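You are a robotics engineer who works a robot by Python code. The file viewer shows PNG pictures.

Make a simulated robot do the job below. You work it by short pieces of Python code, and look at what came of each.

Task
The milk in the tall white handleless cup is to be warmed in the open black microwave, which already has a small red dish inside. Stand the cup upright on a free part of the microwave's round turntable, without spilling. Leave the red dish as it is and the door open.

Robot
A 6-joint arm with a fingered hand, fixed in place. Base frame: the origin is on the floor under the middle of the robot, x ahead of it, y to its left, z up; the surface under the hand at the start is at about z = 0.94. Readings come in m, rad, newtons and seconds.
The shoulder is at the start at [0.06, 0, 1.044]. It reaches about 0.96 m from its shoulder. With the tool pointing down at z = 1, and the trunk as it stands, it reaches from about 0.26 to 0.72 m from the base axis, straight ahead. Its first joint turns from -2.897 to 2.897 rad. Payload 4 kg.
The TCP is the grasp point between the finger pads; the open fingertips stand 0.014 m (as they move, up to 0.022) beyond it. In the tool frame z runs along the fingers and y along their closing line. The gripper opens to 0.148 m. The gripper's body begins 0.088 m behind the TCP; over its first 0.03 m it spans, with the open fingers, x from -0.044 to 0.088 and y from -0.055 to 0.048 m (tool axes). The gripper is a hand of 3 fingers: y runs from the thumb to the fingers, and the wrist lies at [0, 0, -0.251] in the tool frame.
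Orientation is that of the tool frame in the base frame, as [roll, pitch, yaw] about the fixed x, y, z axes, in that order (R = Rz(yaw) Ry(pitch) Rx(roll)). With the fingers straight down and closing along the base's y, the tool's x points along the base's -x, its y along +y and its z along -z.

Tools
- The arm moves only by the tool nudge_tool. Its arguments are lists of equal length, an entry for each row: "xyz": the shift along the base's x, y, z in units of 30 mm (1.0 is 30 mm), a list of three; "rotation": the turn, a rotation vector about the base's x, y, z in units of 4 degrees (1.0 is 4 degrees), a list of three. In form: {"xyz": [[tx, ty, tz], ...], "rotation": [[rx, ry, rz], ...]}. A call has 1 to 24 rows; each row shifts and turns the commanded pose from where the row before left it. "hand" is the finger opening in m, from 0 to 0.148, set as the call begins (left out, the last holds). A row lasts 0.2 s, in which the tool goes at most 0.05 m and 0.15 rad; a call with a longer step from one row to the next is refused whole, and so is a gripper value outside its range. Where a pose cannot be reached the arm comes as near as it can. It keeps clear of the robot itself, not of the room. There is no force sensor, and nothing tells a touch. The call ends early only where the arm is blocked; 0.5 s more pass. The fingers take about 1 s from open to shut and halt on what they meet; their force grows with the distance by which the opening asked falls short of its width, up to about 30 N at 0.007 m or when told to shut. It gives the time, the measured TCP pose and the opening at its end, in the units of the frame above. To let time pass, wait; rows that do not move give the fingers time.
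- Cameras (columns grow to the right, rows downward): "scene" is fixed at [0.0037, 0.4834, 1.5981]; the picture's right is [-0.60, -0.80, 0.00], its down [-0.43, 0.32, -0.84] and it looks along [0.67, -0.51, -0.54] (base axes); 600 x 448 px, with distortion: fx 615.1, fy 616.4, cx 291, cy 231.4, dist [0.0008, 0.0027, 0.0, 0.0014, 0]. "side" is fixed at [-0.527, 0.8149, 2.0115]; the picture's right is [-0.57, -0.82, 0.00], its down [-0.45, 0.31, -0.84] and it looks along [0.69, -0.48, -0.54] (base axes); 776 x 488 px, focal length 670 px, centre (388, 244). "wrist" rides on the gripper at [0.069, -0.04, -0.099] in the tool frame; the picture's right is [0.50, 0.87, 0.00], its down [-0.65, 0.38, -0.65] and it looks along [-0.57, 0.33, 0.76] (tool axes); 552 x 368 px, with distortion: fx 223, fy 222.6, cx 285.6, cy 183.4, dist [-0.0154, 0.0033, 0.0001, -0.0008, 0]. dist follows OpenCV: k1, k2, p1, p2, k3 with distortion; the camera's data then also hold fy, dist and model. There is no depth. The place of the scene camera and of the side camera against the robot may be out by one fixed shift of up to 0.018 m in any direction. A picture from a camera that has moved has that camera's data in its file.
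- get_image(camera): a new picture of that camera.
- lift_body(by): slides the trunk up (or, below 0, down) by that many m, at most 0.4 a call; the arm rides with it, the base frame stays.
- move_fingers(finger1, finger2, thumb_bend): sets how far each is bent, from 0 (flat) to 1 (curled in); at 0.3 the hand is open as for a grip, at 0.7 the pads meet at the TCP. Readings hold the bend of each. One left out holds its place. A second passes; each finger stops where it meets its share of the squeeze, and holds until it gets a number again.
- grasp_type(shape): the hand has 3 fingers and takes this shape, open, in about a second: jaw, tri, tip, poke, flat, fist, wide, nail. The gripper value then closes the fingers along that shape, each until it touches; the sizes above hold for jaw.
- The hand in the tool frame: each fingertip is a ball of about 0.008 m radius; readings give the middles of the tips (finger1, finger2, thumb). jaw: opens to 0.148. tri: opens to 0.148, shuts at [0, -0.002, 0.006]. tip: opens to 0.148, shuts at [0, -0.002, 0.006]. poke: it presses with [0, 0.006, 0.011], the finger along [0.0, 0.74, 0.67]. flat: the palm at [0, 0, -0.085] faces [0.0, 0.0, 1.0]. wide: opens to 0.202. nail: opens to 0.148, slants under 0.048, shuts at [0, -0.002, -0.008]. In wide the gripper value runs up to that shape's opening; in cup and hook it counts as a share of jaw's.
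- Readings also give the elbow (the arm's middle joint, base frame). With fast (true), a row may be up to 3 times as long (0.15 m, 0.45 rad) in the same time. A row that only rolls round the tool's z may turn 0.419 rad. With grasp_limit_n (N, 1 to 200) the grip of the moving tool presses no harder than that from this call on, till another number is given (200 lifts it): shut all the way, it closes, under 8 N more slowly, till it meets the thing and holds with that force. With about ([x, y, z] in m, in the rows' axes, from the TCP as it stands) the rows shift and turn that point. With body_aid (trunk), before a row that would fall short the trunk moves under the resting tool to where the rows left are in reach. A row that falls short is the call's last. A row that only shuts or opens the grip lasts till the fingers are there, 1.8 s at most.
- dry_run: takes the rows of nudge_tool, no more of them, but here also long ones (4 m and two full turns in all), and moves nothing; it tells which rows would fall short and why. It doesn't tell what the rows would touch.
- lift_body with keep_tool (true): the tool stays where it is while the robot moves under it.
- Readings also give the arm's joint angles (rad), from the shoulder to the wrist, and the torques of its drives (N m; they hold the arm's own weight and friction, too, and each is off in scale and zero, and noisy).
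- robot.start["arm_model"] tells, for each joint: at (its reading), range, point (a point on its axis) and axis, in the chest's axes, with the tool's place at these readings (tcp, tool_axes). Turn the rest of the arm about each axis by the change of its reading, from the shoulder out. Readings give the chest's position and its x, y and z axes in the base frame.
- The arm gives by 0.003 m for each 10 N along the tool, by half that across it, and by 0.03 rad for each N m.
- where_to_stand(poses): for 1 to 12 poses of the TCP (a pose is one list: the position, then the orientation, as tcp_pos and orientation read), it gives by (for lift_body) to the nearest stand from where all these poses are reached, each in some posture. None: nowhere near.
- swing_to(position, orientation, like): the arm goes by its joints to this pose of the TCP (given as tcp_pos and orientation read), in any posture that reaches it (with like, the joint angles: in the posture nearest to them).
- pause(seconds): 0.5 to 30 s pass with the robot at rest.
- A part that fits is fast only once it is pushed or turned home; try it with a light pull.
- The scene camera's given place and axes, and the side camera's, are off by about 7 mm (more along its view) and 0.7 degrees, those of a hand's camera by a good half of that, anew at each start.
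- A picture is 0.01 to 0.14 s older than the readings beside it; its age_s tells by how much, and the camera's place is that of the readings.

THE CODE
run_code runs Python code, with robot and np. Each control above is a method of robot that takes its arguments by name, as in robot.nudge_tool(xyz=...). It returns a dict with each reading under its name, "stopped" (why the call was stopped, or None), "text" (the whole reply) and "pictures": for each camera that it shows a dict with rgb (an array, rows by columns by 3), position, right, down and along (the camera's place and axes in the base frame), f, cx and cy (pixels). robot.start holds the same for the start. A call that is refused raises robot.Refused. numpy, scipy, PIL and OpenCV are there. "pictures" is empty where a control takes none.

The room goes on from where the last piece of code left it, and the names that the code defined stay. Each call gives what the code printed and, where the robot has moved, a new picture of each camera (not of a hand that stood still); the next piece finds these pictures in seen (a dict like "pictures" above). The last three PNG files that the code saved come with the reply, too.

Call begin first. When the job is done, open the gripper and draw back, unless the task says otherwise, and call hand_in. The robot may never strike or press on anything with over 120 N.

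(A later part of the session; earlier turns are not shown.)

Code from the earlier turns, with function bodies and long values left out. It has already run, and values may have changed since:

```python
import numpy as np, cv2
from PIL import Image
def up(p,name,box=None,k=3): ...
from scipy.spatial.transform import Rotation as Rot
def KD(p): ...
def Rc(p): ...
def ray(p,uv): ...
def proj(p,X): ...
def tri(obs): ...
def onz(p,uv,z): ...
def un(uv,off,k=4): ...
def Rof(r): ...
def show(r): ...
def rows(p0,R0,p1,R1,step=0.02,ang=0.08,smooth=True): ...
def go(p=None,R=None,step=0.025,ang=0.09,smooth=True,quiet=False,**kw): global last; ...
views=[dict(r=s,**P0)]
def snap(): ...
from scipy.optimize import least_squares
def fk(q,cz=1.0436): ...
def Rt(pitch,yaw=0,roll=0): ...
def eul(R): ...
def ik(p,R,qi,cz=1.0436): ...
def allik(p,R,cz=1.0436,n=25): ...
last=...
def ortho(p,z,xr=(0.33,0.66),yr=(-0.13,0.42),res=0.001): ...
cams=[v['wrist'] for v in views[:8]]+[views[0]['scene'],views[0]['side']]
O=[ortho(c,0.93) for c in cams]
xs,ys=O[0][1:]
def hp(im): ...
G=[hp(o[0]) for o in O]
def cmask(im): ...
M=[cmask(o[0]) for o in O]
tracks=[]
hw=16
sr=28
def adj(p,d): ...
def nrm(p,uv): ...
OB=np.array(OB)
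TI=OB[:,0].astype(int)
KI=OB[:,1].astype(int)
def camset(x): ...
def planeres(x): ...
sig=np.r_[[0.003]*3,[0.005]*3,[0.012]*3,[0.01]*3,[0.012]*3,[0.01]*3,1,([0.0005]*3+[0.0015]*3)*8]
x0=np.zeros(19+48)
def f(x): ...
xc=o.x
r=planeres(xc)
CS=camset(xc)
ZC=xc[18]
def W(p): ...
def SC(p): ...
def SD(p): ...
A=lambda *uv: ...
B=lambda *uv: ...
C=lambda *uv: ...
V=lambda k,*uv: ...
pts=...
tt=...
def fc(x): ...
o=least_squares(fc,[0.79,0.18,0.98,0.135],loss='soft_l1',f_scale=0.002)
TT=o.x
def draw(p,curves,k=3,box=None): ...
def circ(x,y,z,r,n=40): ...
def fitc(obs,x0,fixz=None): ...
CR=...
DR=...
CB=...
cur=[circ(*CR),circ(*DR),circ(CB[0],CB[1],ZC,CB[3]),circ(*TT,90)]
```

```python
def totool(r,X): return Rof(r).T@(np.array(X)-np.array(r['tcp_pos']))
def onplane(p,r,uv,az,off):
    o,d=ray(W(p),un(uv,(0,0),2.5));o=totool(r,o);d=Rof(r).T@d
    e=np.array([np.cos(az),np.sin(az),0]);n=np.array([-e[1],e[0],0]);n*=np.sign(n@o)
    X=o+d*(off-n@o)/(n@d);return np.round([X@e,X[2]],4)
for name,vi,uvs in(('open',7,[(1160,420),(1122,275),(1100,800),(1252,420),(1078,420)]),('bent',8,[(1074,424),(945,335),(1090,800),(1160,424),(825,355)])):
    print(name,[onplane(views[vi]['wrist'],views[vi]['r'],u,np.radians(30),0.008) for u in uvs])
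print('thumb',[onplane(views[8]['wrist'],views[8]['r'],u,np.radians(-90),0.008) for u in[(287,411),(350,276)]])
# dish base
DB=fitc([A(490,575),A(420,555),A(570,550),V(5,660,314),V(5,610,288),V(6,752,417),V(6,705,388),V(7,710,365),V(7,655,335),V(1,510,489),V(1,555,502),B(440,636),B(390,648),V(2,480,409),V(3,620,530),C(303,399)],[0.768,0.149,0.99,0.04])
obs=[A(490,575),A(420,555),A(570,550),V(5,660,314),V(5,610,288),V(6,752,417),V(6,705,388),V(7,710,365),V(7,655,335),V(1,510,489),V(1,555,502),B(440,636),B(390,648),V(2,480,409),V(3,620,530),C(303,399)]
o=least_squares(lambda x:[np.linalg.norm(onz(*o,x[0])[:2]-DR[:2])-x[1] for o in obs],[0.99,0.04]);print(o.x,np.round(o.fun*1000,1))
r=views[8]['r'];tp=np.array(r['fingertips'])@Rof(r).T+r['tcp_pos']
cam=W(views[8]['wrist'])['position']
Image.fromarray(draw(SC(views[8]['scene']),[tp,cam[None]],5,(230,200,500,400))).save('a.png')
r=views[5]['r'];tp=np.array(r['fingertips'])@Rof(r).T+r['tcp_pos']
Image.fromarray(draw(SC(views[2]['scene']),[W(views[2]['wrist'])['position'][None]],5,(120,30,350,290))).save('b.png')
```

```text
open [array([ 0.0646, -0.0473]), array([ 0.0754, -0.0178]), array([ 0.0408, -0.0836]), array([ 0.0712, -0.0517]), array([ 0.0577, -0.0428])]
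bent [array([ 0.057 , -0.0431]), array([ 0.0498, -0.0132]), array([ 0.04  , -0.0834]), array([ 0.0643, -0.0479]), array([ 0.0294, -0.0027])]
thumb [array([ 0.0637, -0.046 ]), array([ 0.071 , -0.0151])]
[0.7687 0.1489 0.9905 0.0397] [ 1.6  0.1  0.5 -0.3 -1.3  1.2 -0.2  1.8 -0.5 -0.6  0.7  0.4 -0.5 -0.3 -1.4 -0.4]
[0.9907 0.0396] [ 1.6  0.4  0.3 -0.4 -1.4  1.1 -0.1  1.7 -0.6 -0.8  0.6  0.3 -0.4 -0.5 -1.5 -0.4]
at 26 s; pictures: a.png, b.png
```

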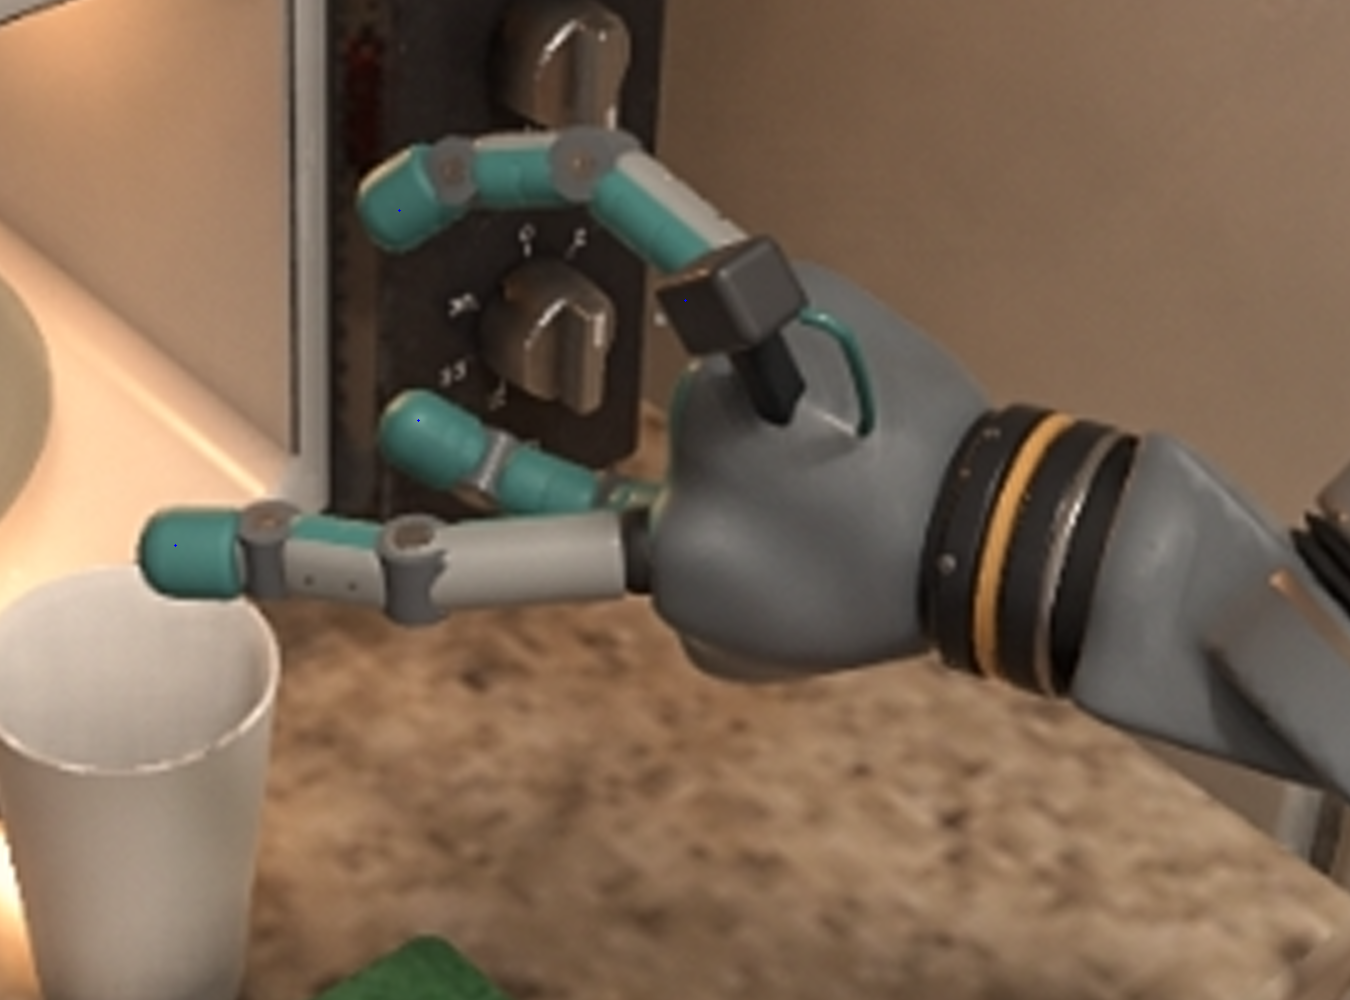

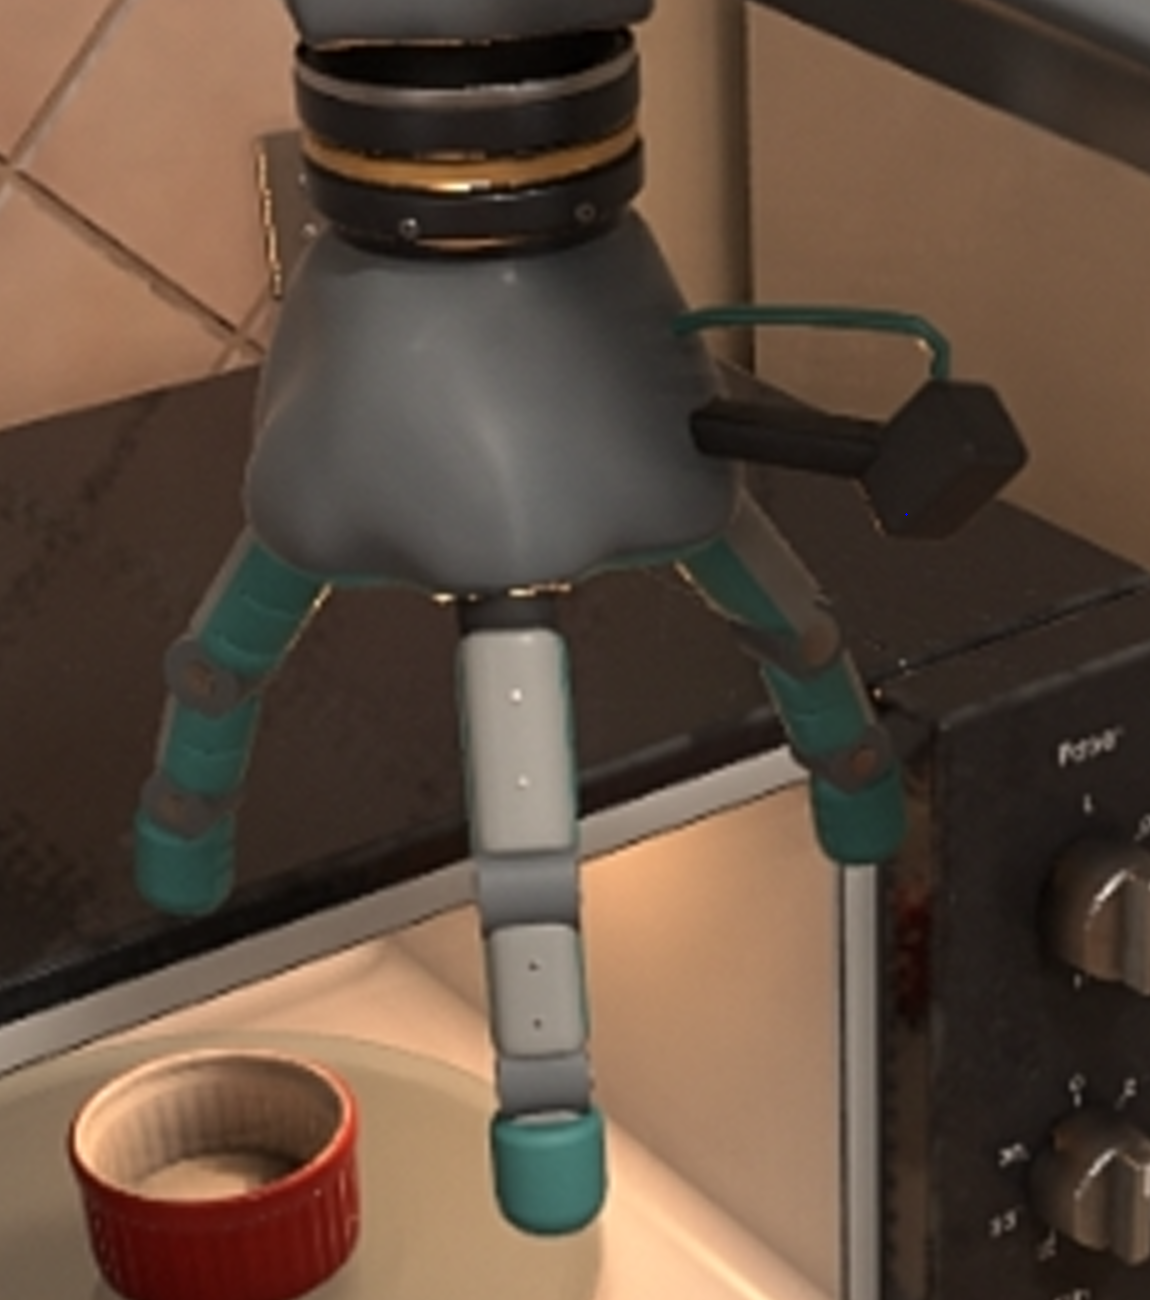

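```python
CUP=np.array([0.5127,0.1466,ZC]);HG=0.068;PIT=8
def tcp_for(base,R,yoff=-0.0275,zoff=0.001): return np.array(base)+[0,0,HG]-R@np.array([0,yoff,zoff])
Rg=Rt(PIT,20);pg=tcp_for(CUP,Rg);print(pg)
path=[(pg-0.06*Rg[:,2]+[0,0,0.05],Rg),(pg-0.055*Rg[:,2]+[0,0,0.01],Rg),(pg,Rg),(pg+[0,0,0.07],Rg),(tcp_for([0.53,0.18,1.008],Rt(PIT,10)),Rt(PIT,10)),(tcp_for([0.55,0.205,1.008],Rt(PIT,0)),Rt(PIT,0)),(tcp_for([0.69,0.205,1.008],Rt(PIT,0)),Rt(PIT,0)),(tcp_for([0.69,0.205,0.99],Rt(PIT,0)),Rt(PIT,0))]
for cz in(0.885,0.85,0.82,0.79):
    q=np.array(last['joint angles']);print(cz)
    for p,R in path:
        q,e=ik(p,R,q,cz);print('  ',p,q,round(e,4),fk(q,cz)[2][3])
```

```text
[0.5212 0.1204 1.0062]
0.885
   [0.4653 0.1001 1.0646] [-0.0898 -0.3308  0.      2.5656 -0.3299 -0.6549  2.1294] 0.0059 [-0.0319 -0.009   1.2686]
   [0.47   0.1018 1.0239] [-0.086  -0.2359  0.      2.5656 -0.2969 -0.7135  2.1059] 0.0281 [ 0.0046 -0.0055  1.2756]
   [0.5212 0.1204 1.0062] [-0.1561 -0.0317  0.      2.5656 -0.0032 -0.9715  1.9784] 0.0034 [0.0844 0.0031 1.2787]
   [0.5212 0.1204 1.0762] [-0.1575 -0.184   0.      2.4346 -0.1898 -0.6578  2.0188] 0.0 [ 0.0252 -0.0063  1.2779]
   [0.5338 0.1527 1.0761] [-0.4477 -0.1212  0.      2.3779  0.6729 -0.695   1.3702] 0.0 [ 0.0504 -0.0052  1.2794]
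   [0.549  0.1775 1.0761] [-0.6362 -0.009   0.      2.2608  1.2232 -0.9166  1.1018] 0.0 [0.087  0.0194 1.278 ]
   [0.689  0.1775 1.0761] [-0.4373  0.2704  0.      1.8911  1.0103 -0.7024  1.0849] 0.0 [0.1873 0.0589 1.2534]
   [0.689  0.1775 1.0581] [-0.4373  0.2924  0.      1.9228  0.9687 -0.7462  1.1631] 0.0 [0.1946 0.0623 1.2502]
0.85
   [0.4653 0.1001 1.0646] [-0.0923 -0.3873  0.      2.4989 -0.4545 -0.5414  2.2127] 0.0 [-0.0533 -0.0112  1.2279]
   [0.47   0.1018 1.0239] [-0.0964 -0.3053  0.      2.5656 -0.2965 -0.6766  2.1068] 0.007 [-0.0221 -0.0087  1.2359]
   [0.5212 0.1204 1.0062] [-0.1574 -0.1161  0.      2.5108 -0.0825 -0.8184  1.9854] 0.0 [ 0.0515 -0.0021  1.2444]
   [0.5212 0.1204 1.0762] [-0.1576 -0.2352  0.      2.3509 -0.3251 -0.5129  2.0904] 0.0 [ 0.0054 -0.0094  1.2407]
   [0.5338 0.1527 1.0761] [-0.4478 -0.1713  0.      2.2972  0.7514 -0.5645  1.2025] 0.0 [ 0.0327 -0.0137  1.2434]
   [0.549  0.1775 1.0761] [-0.6363 -0.0559  0.      2.1849  1.3143 -0.8425  0.926 ] 0.0 [0.0721 0.0085 1.2442]
   [0.689  0.1775 1.0761] [-0.4374  0.2343  0.      1.8222  1.1166 -0.625   0.9127] 0.0 [0.1751 0.0532 1.2233]
   [0.689  0.1775 1.0581] [-0.4373  0.2518  0.      1.8588  1.0574 -0.6633  1.0048] 0.0 [0.181 0.056 1.221]
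0.82
   [0.4653 0.1001 1.0646] [-0.0924 -0.4218  0.      2.4171 -0.6441 -0.4351  2.362 ] 0.0 [-0.0662 -0.0125  1.1937]
   [0.47   0.1018 1.0239] [-0.0993 -0.357   0.      2.5179 -0.3797 -0.5864  2.1579] 0.0 [-0.0418 -0.0109  1.2011]
   [0.5212 0.1204 1.0062] [-0.1575 -0.1754  0.      2.446  -0.1732 -0.6798  2.0121] 0.0 [ 0.0285 -0.0057  1.2132]
   [0.5212 0.1204 1.0762] [-0.1577 -0.2671  0.      2.2736 -0.4839 -0.4025  2.2025] 0.0 [-0.0069 -0.0114  1.2087]
   [0.5338 0.1527 1.0761] [-0.4478 -0.2031  0.      2.2222  0.8666 -0.4673  1.0212] 0.0 [ 0.0214 -0.0191  1.2122]
   [0.549  0.1775 1.0761] [-0.6363 -0.0866  0.      2.1135  1.4105 -0.793   0.7677] 0.0 [0.0624 0.0013 1.2145]
   [0.689  0.1775 1.0761] [-0.4374  0.2103  0.      1.7555  1.239  -0.5699  0.7404] 0.0 [0.167  0.0494 1.1962]
   [0.689  0.1775 1.0581] [-0.4374  0.2239  0.      1.7964  1.1619 -0.6015  0.8466] 0.0 [0.1716 0.0516 1.1946]
0.79
   [0.4653 0.1001 1.0646] [-0.0926 -0.4445  0.      2.3314 -0.8995 -0.3533  2.5894] 0.0 [-0.0746 -0.0133  1.1608]
   [0.47   0.1018 1.0239] [-0.0994 -0.3965  0.      2.4382 -0.5469 -0.4712  2.2797] 0.0 [-0.0567 -0.0124  1.1668]
   [0.5212 0.1204 1.0062] [-0.1576 -0.2221  0.      2.3756 -0.2823 -0.5527  2.0648] 0.0 [ 0.0104 -0.0086  1.1813]
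   [0.5212 0.1204 1.0762] [-0.1578 -0.2891  0.      2.1914 -0.7172 -0.3086  2.3978] 0.0 [-0.0153 -0.0127  1.1771]
   [0.5338 0.1527 1.0761] [-0.4479 -0.2257  0.      2.1419  1.0458 -0.388   0.7868] 0.0 [ 0.0135 -0.023   1.1812]
   [0.549  0.1775 1.0761] [-0.6364 -0.109   0.      2.0362  1.5215 -0.7576  0.6041] 0.0 [ 0.0553 -0.004   1.1845]
   [0.689  0.1775 1.0761] [-0.4375  0.193   0.      1.6812  1.3932 -0.5287  0.5442] 0.0 [0.1611 0.0467 1.1682]
   [0.689  0.1775 1.0581] [-0.4374  0.2026  0.      1.7267  1.2969 -0.5515  0.6647] 0.0 [0.1644 0.0482 1.1671]
at 26 s; pictures: none, as the robot has not moved
```

```python
last=robot.move_fingers(finger1=0.54,finger2=0.595,thumb_bend=0.22);print(last['bend'],last['fingertips'])
last=robot.lift_body(by=-0.05);show(last)
side=-Rg[:,1]*-1  # tool +y (towards the fingers)
ppre=pg-0.065*Rg[:,2]+[0,0,0.03]+0.007*Rg[:,1]
go(ppre,Rg,step=0.015,grasp_limit_n=14);print(last['fingertips'])
v=snap()
def cupcur(b): return [circ(b[0],b[1],b[2],0.0275),circ(b[0],b[1],b[2]+0.1145,0.0402)]
Image.fromarray(draw(W(v['wrist']),cupcur(CUP),3)).save('a.png')
```

```text
[0.54, 0.59, 0.26] [[0.0315, 0.0181, 0.0064], [-0.0257, 0.0139, 0.0052], [0.0001, -0.0944, 0.0]]
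t 28.3 pos [0.4712, 0.0921, 1.0985] ori [3.14, -1.479, 0.347] gap 0.1033 bend [0.54, 0.59, 0.26] stop None
  q [-0.035, -0.421, 0.0, 2.384, -0.712, -0.494, 2.457] elbow [-0.0654, -0.0044, 1.2063] chest [-0.0012, -0.0004, 0.8335] tq [0.07, -0.72, -0.03, -7.57, 0.34, -0.54, -0.01]
t 29.9 pos [0.4628, 0.0907, 1.0459] ori [3.138, -1.44, 0.352] gap 0.1057 bend [0.54, 0.59, 0.25] stop None
  q [-0.033, -0.394, 0.0, 2.515, -0.529, -0.59, 2.293] elbow [-0.0578, -0.0045, 1.2101] chest [-0.0012, -0.0005, 0.8337] tq [0.41, -0.25, -0.09, -6.93, 0.36, -0.64, -0.03]
[[0.0315, 0.0181, 0.0064], [-0.0257, 0.0139, 0.0052], [0.0002, -0.0965, -0.0006]]
at 30 s; pictures: scene, wrist, side, a.png
```

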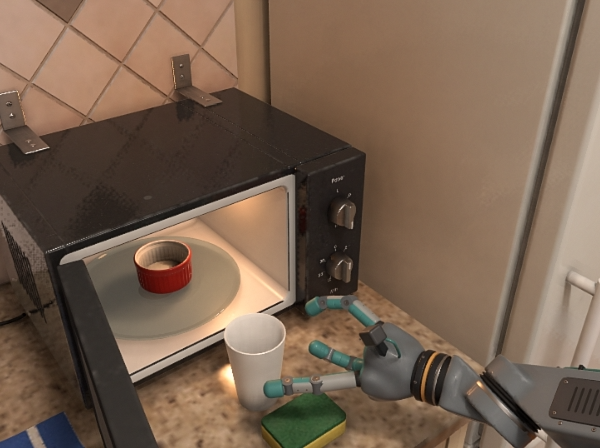

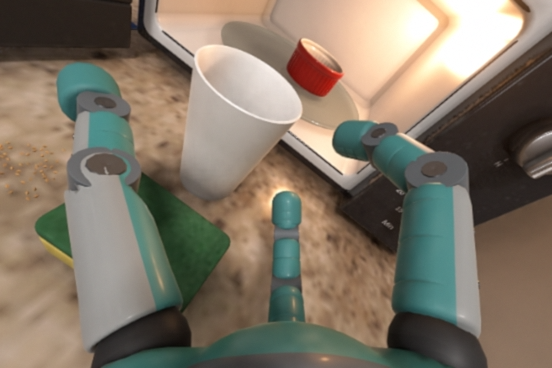

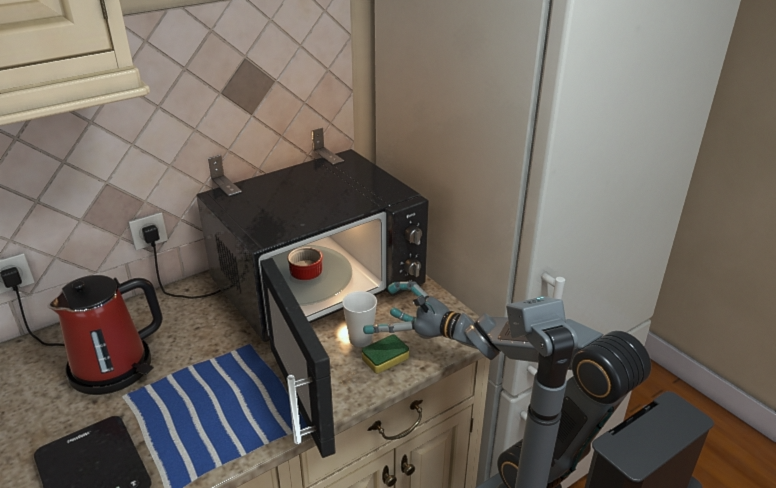

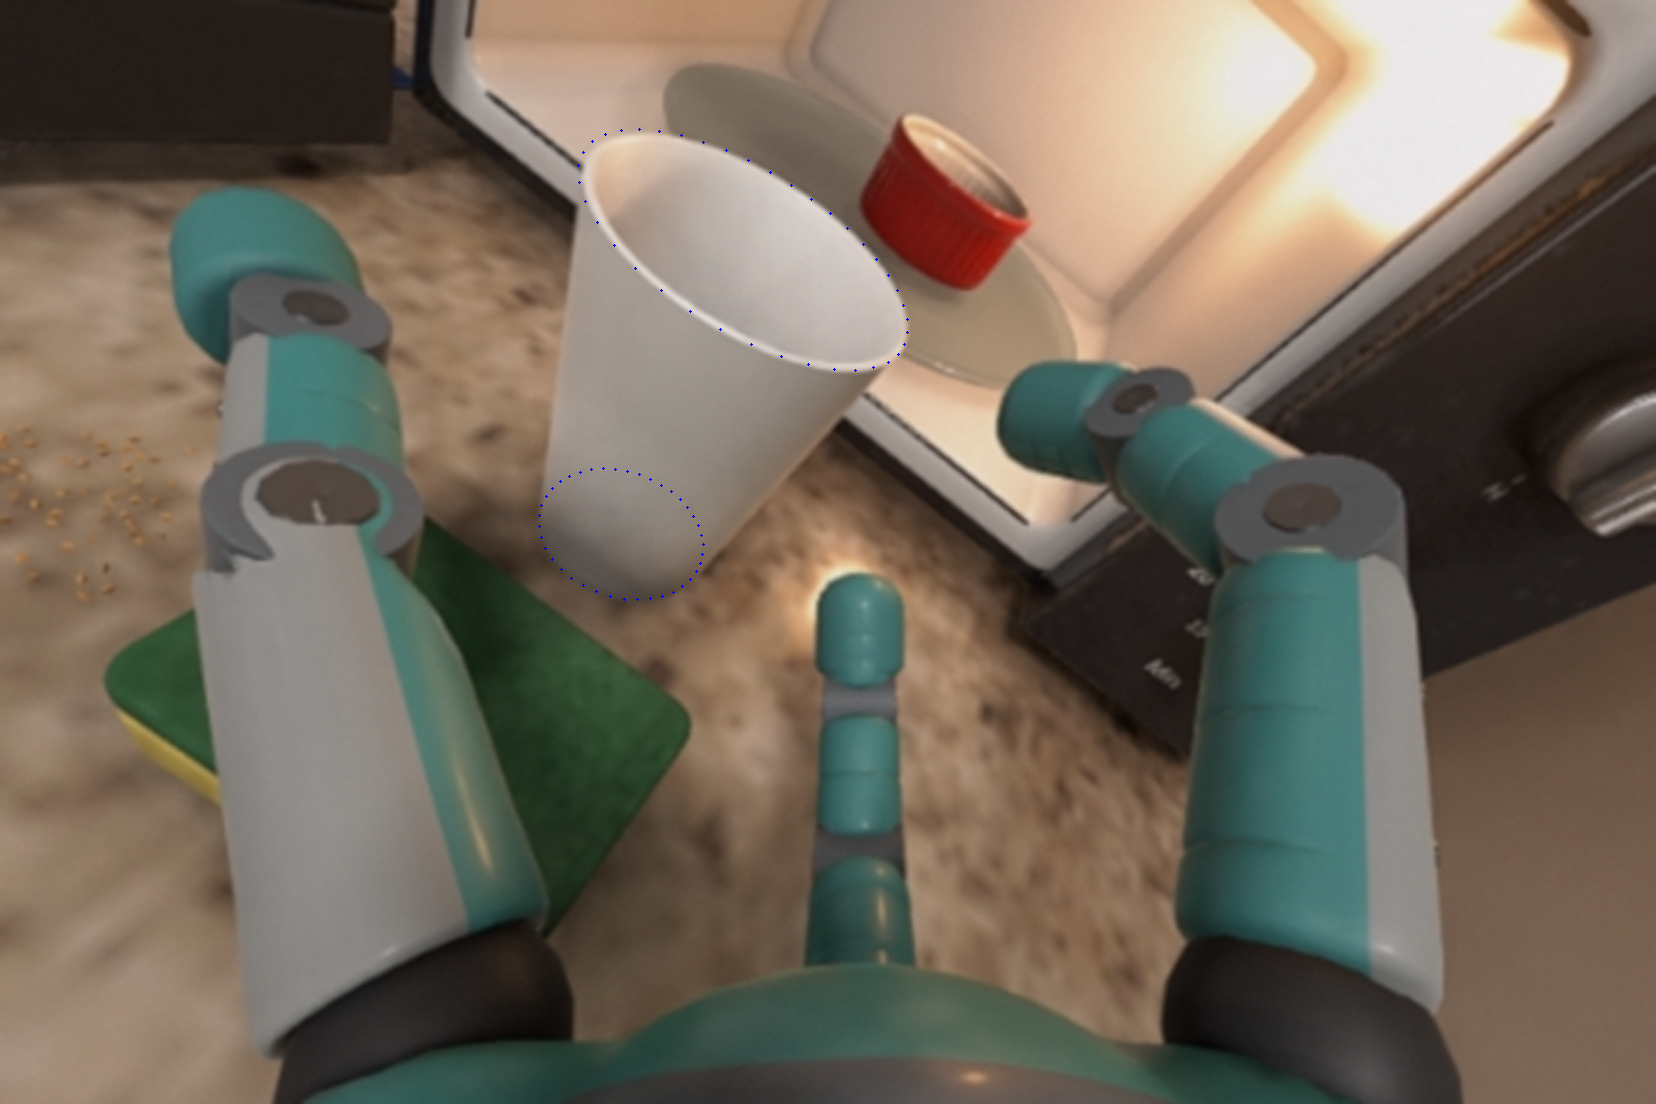

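```python
go(pg-0.035*Rg[:,2]+[0,0,0.005]+0.008*Rg[:,1],Rg,step=0.01)
go(pg+0.007*Rg[:,1],Rg,step=0.008);print(last['fingertips'])
v=snap()
Image.fromarray(draw(W(v['wrist']),cupcur(CUP),3)).save('a.png')
Image.fromarray(draw(SC(v['scene']),cupcur(CUP),5,(180,270,460,448))).save('b.png')
print(totool(last,CUP+[0,0,HG]))
```

```text
t 31.7 pos [0.4916, 0.1019, 1.014] ori [-3.136, -1.422, 0.344] gap 0.1057 bend [0.54, 0.59, 0.25] stop None
  q [-0.08, -0.26, 0.0, 2.524, -0.305, -0.693, 2.121] elbow [-0.0001, -0.0038, 1.226] chest [-0.0011, -0.0004, 0.8337] tq [-0.5, -2.66, -0.22, -7.03, 0.35, -0.58, 0.03]
t 33.5 pos [0.5236, 0.1123, 1.0071] ori [3.13, -1.435, 0.359] gap 0.1057 bend [0.54, 0.59, 0.25] stop None
  q [-0.12, -0.152, 0.0, 2.471, -0.187, -0.749, 2.042] elbow [0.0378, -0.0049, 1.2273] chest [-0.001, -0.0004, 0.8337] tq [-0.36, -4.68, -0.01, -6.76, 0.3, -0.64, -0.02]
[[0.0315, 0.0181, 0.0064], [-0.0257, 0.0139, 0.0052], [0.0002, -0.0965, -0.0006]]
[-0.0007 -0.036   0.0015]
at 33 s; pictures: scene, wrist, side, a.png, b.png
```

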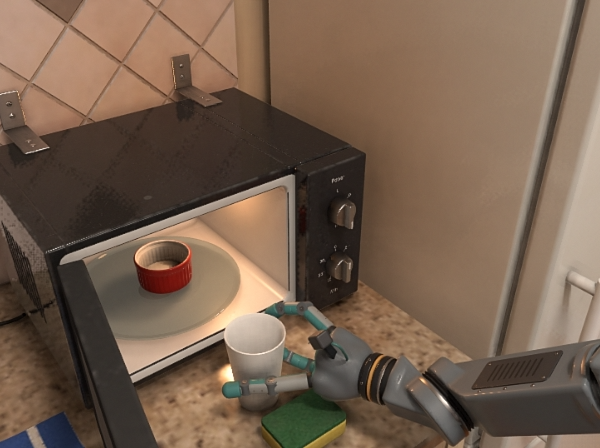

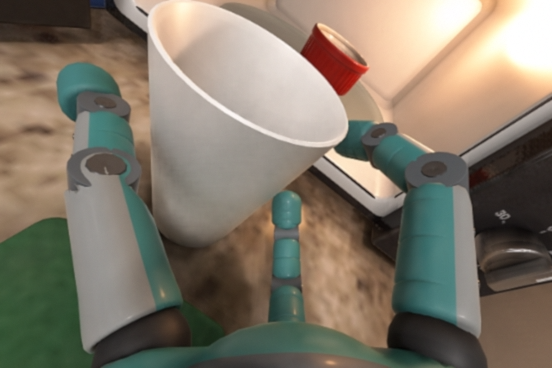

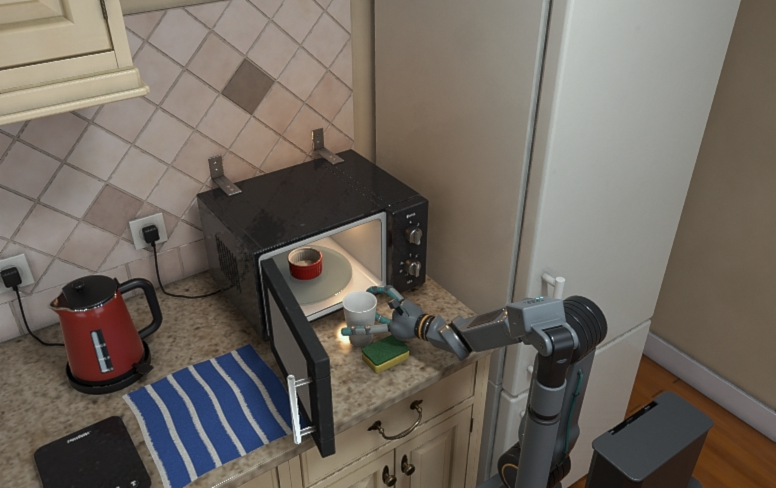

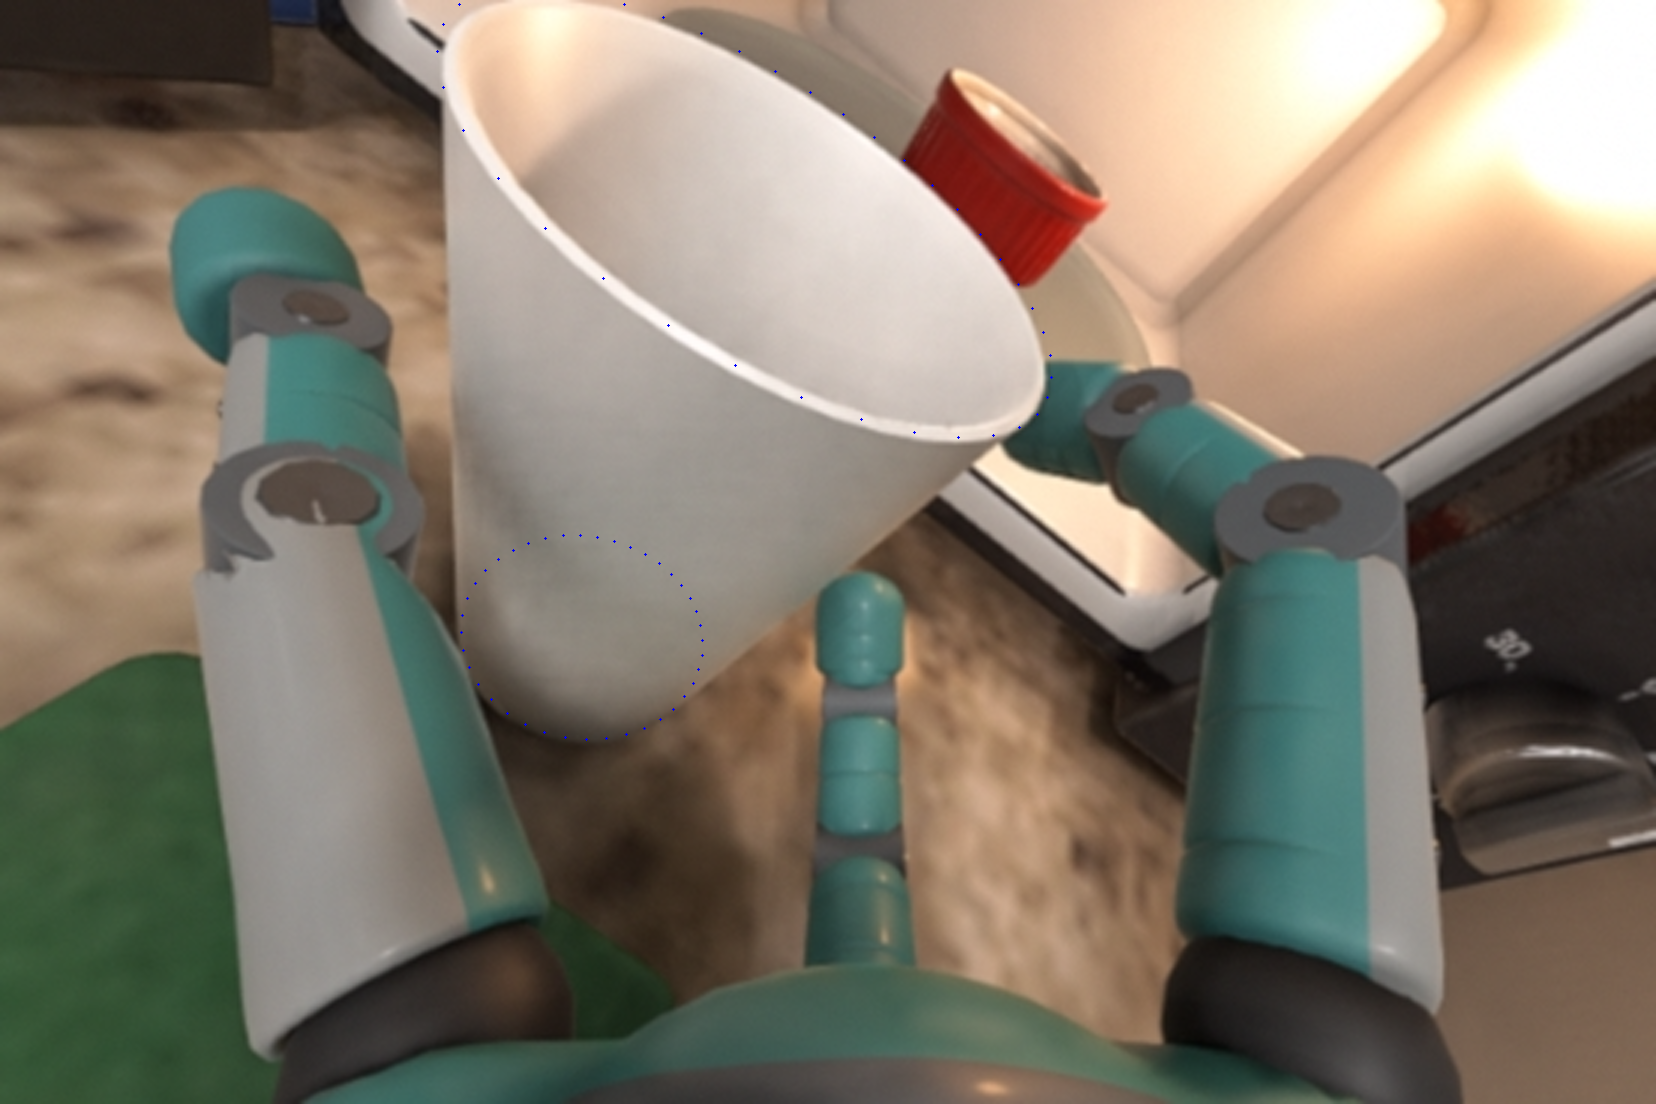

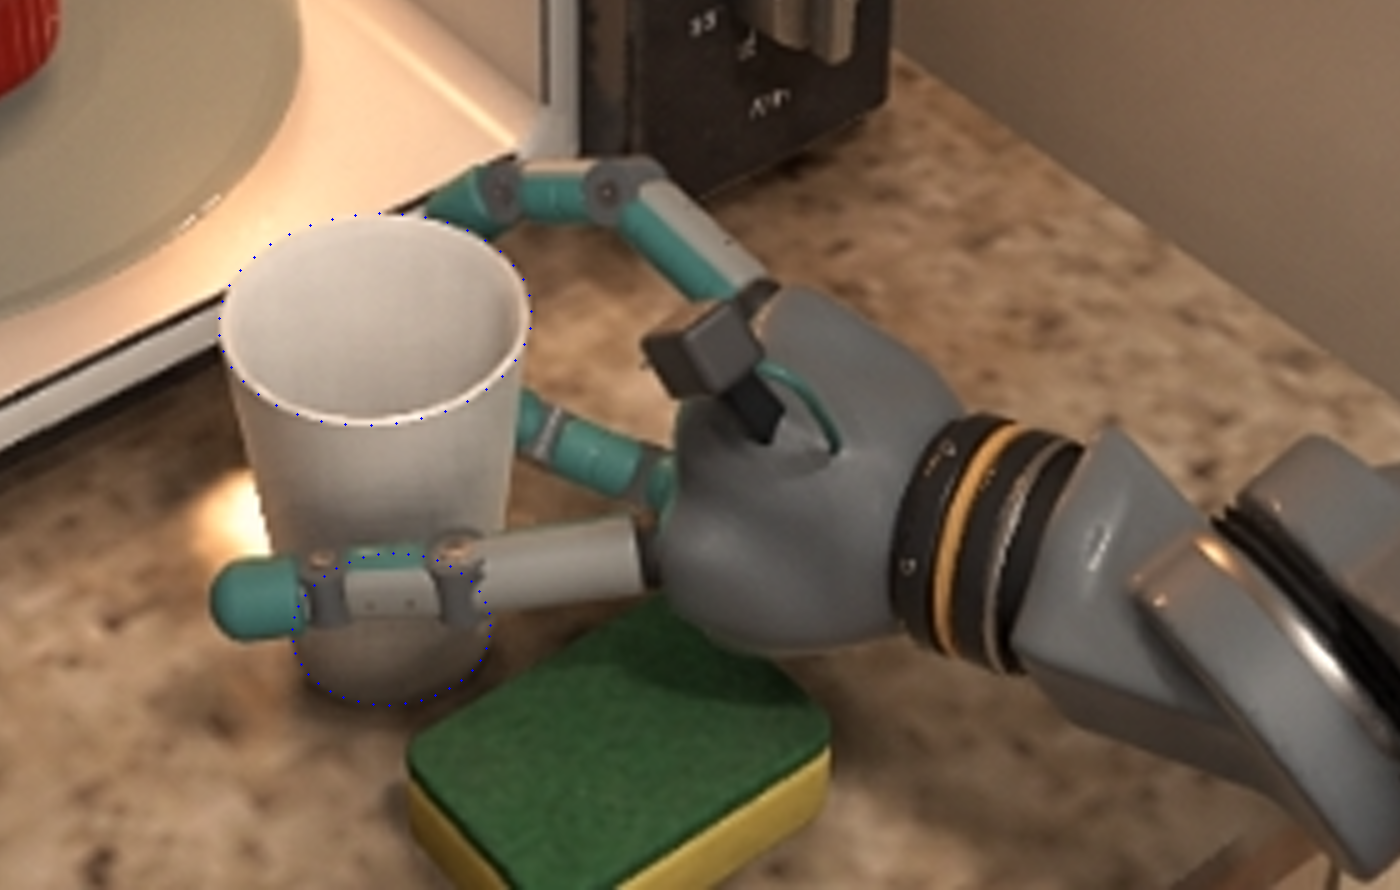

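```python
go(pg+0.002*Rg[:,1]+0.001*Rg[:,2],Rg,step=0.003)
last=robot.move_fingers(thumb_bend=0.32);print(last['bend'],last['fingertips'])
print(totool(last,CUP+[0,0,HG]))
v=snap()
Image.fromarray(draw(W(v['wrist']),cupcur(CUP),3)).save('a.png')
```

```text
t 34.6 pos [0.5222, 0.1215, 1.0069] ori [3.128, -1.435, 0.362] gap 0.1057 bend [0.54, 0.59, 0.25] stop None
  q [-0.152, -0.148, 0.0, 2.475, -0.134, -0.745, 2.002] elbow [0.0407, -0.0039, 1.2264] chest [-0.001, -0.0004, 0.8337] tq [-0.28, -4.68, -0.14, -6.37, 0.27, -0.69, -0.03]
[0.54, 0.59, 0.32] [[0.0315, 0.0181, 0.0064], [-0.0257, 0.0139, 0.0052], [-0.0005, -0.0838, 0.0045]]
[-0.0007 -0.0267 -0.0003]
at 36 s; pictures: scene, wrist, side, a.png
```

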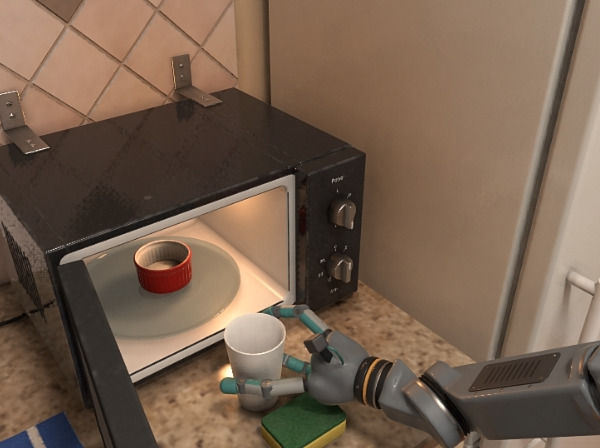

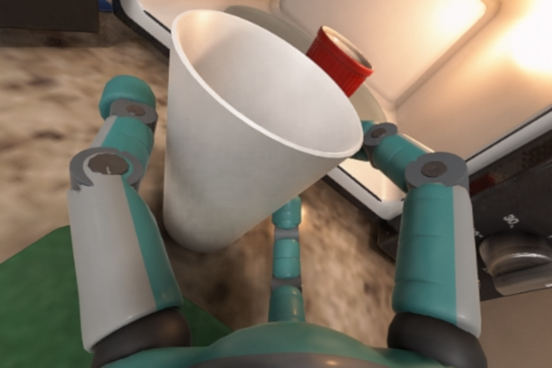

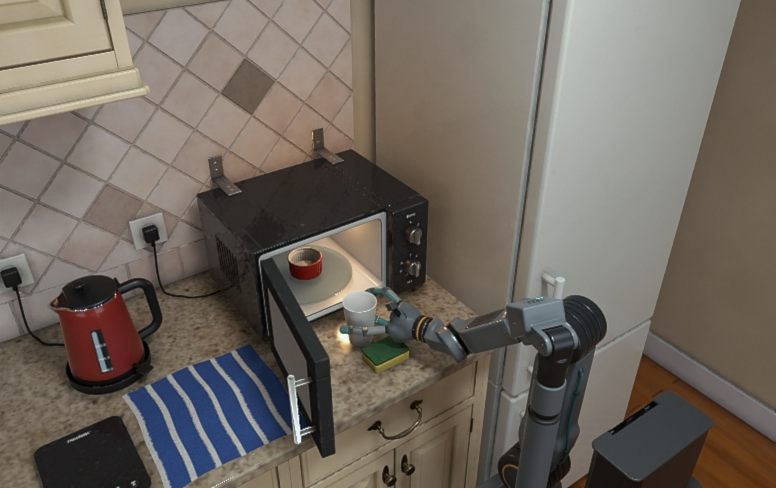

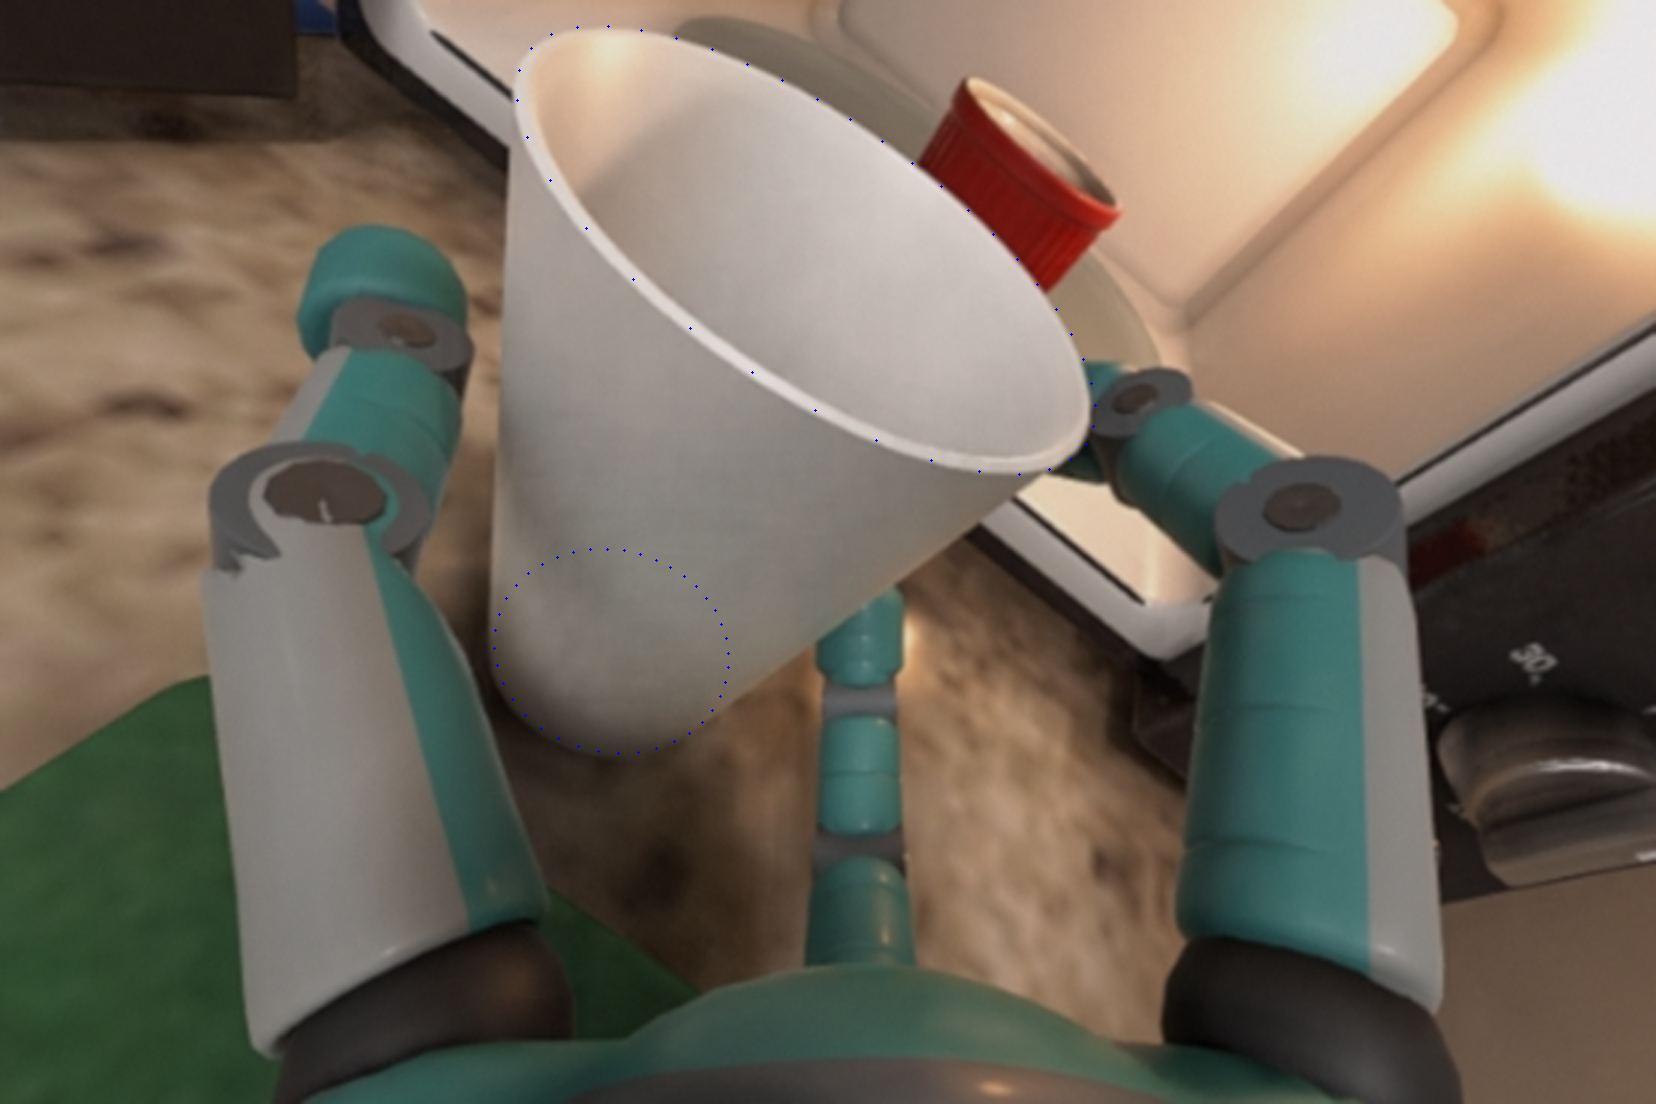

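```python
last=robot.move_fingers(thumb_bend=0.37);print(last['bend'],last['fingertips'],last['finger_gap'])
last=robot.move_fingers(finger1=0.57,finger2=0.625,thumb_bend=0.52);print(last['bend'],last['fingertips'],last['finger_gap']);show(last)
v=snap()
Image.fromarray(draw(W(v['wrist']),cupcur(CUP),3)).save('a.png')
Image.fromarray(draw(SC(v['scene']),cupcur(CUP),5,(180,270,460,448))).save('b.png')
```

```text
[0.54, 0.59, 0.37] [[0.0315, 0.0181, 0.0064], [-0.0257, 0.0139, 0.0052], [-0.0002, -0.0743, 0.0061]] 0.0832
[0.54, 0.59, 0.48] [[0.0306, 0.0202, 0.0073], [-0.0221, 0.0164, 0.0072], [0.0008, -0.0609, 0.0089]] 0.0718
t 38.0 pos [0.5225, 0.1217, 1.0065] ori [3.138, -1.433, 0.362] gap 0.0718 bend [0.54, 0.59, 0.48] stop None
  q [-0.143, -0.147, 0.0, 2.471, -0.162, -0.747, 2.023] elbow [0.0392, -0.0027, 1.2261] chest [-0.001, -0.0005, 0.8338] tq [0.17, -4.17, -0.12, -6.38, 0.08, -0.71, -0.03]
at 38 s; pictures: scene, wrist, side, a.png, b.png
```

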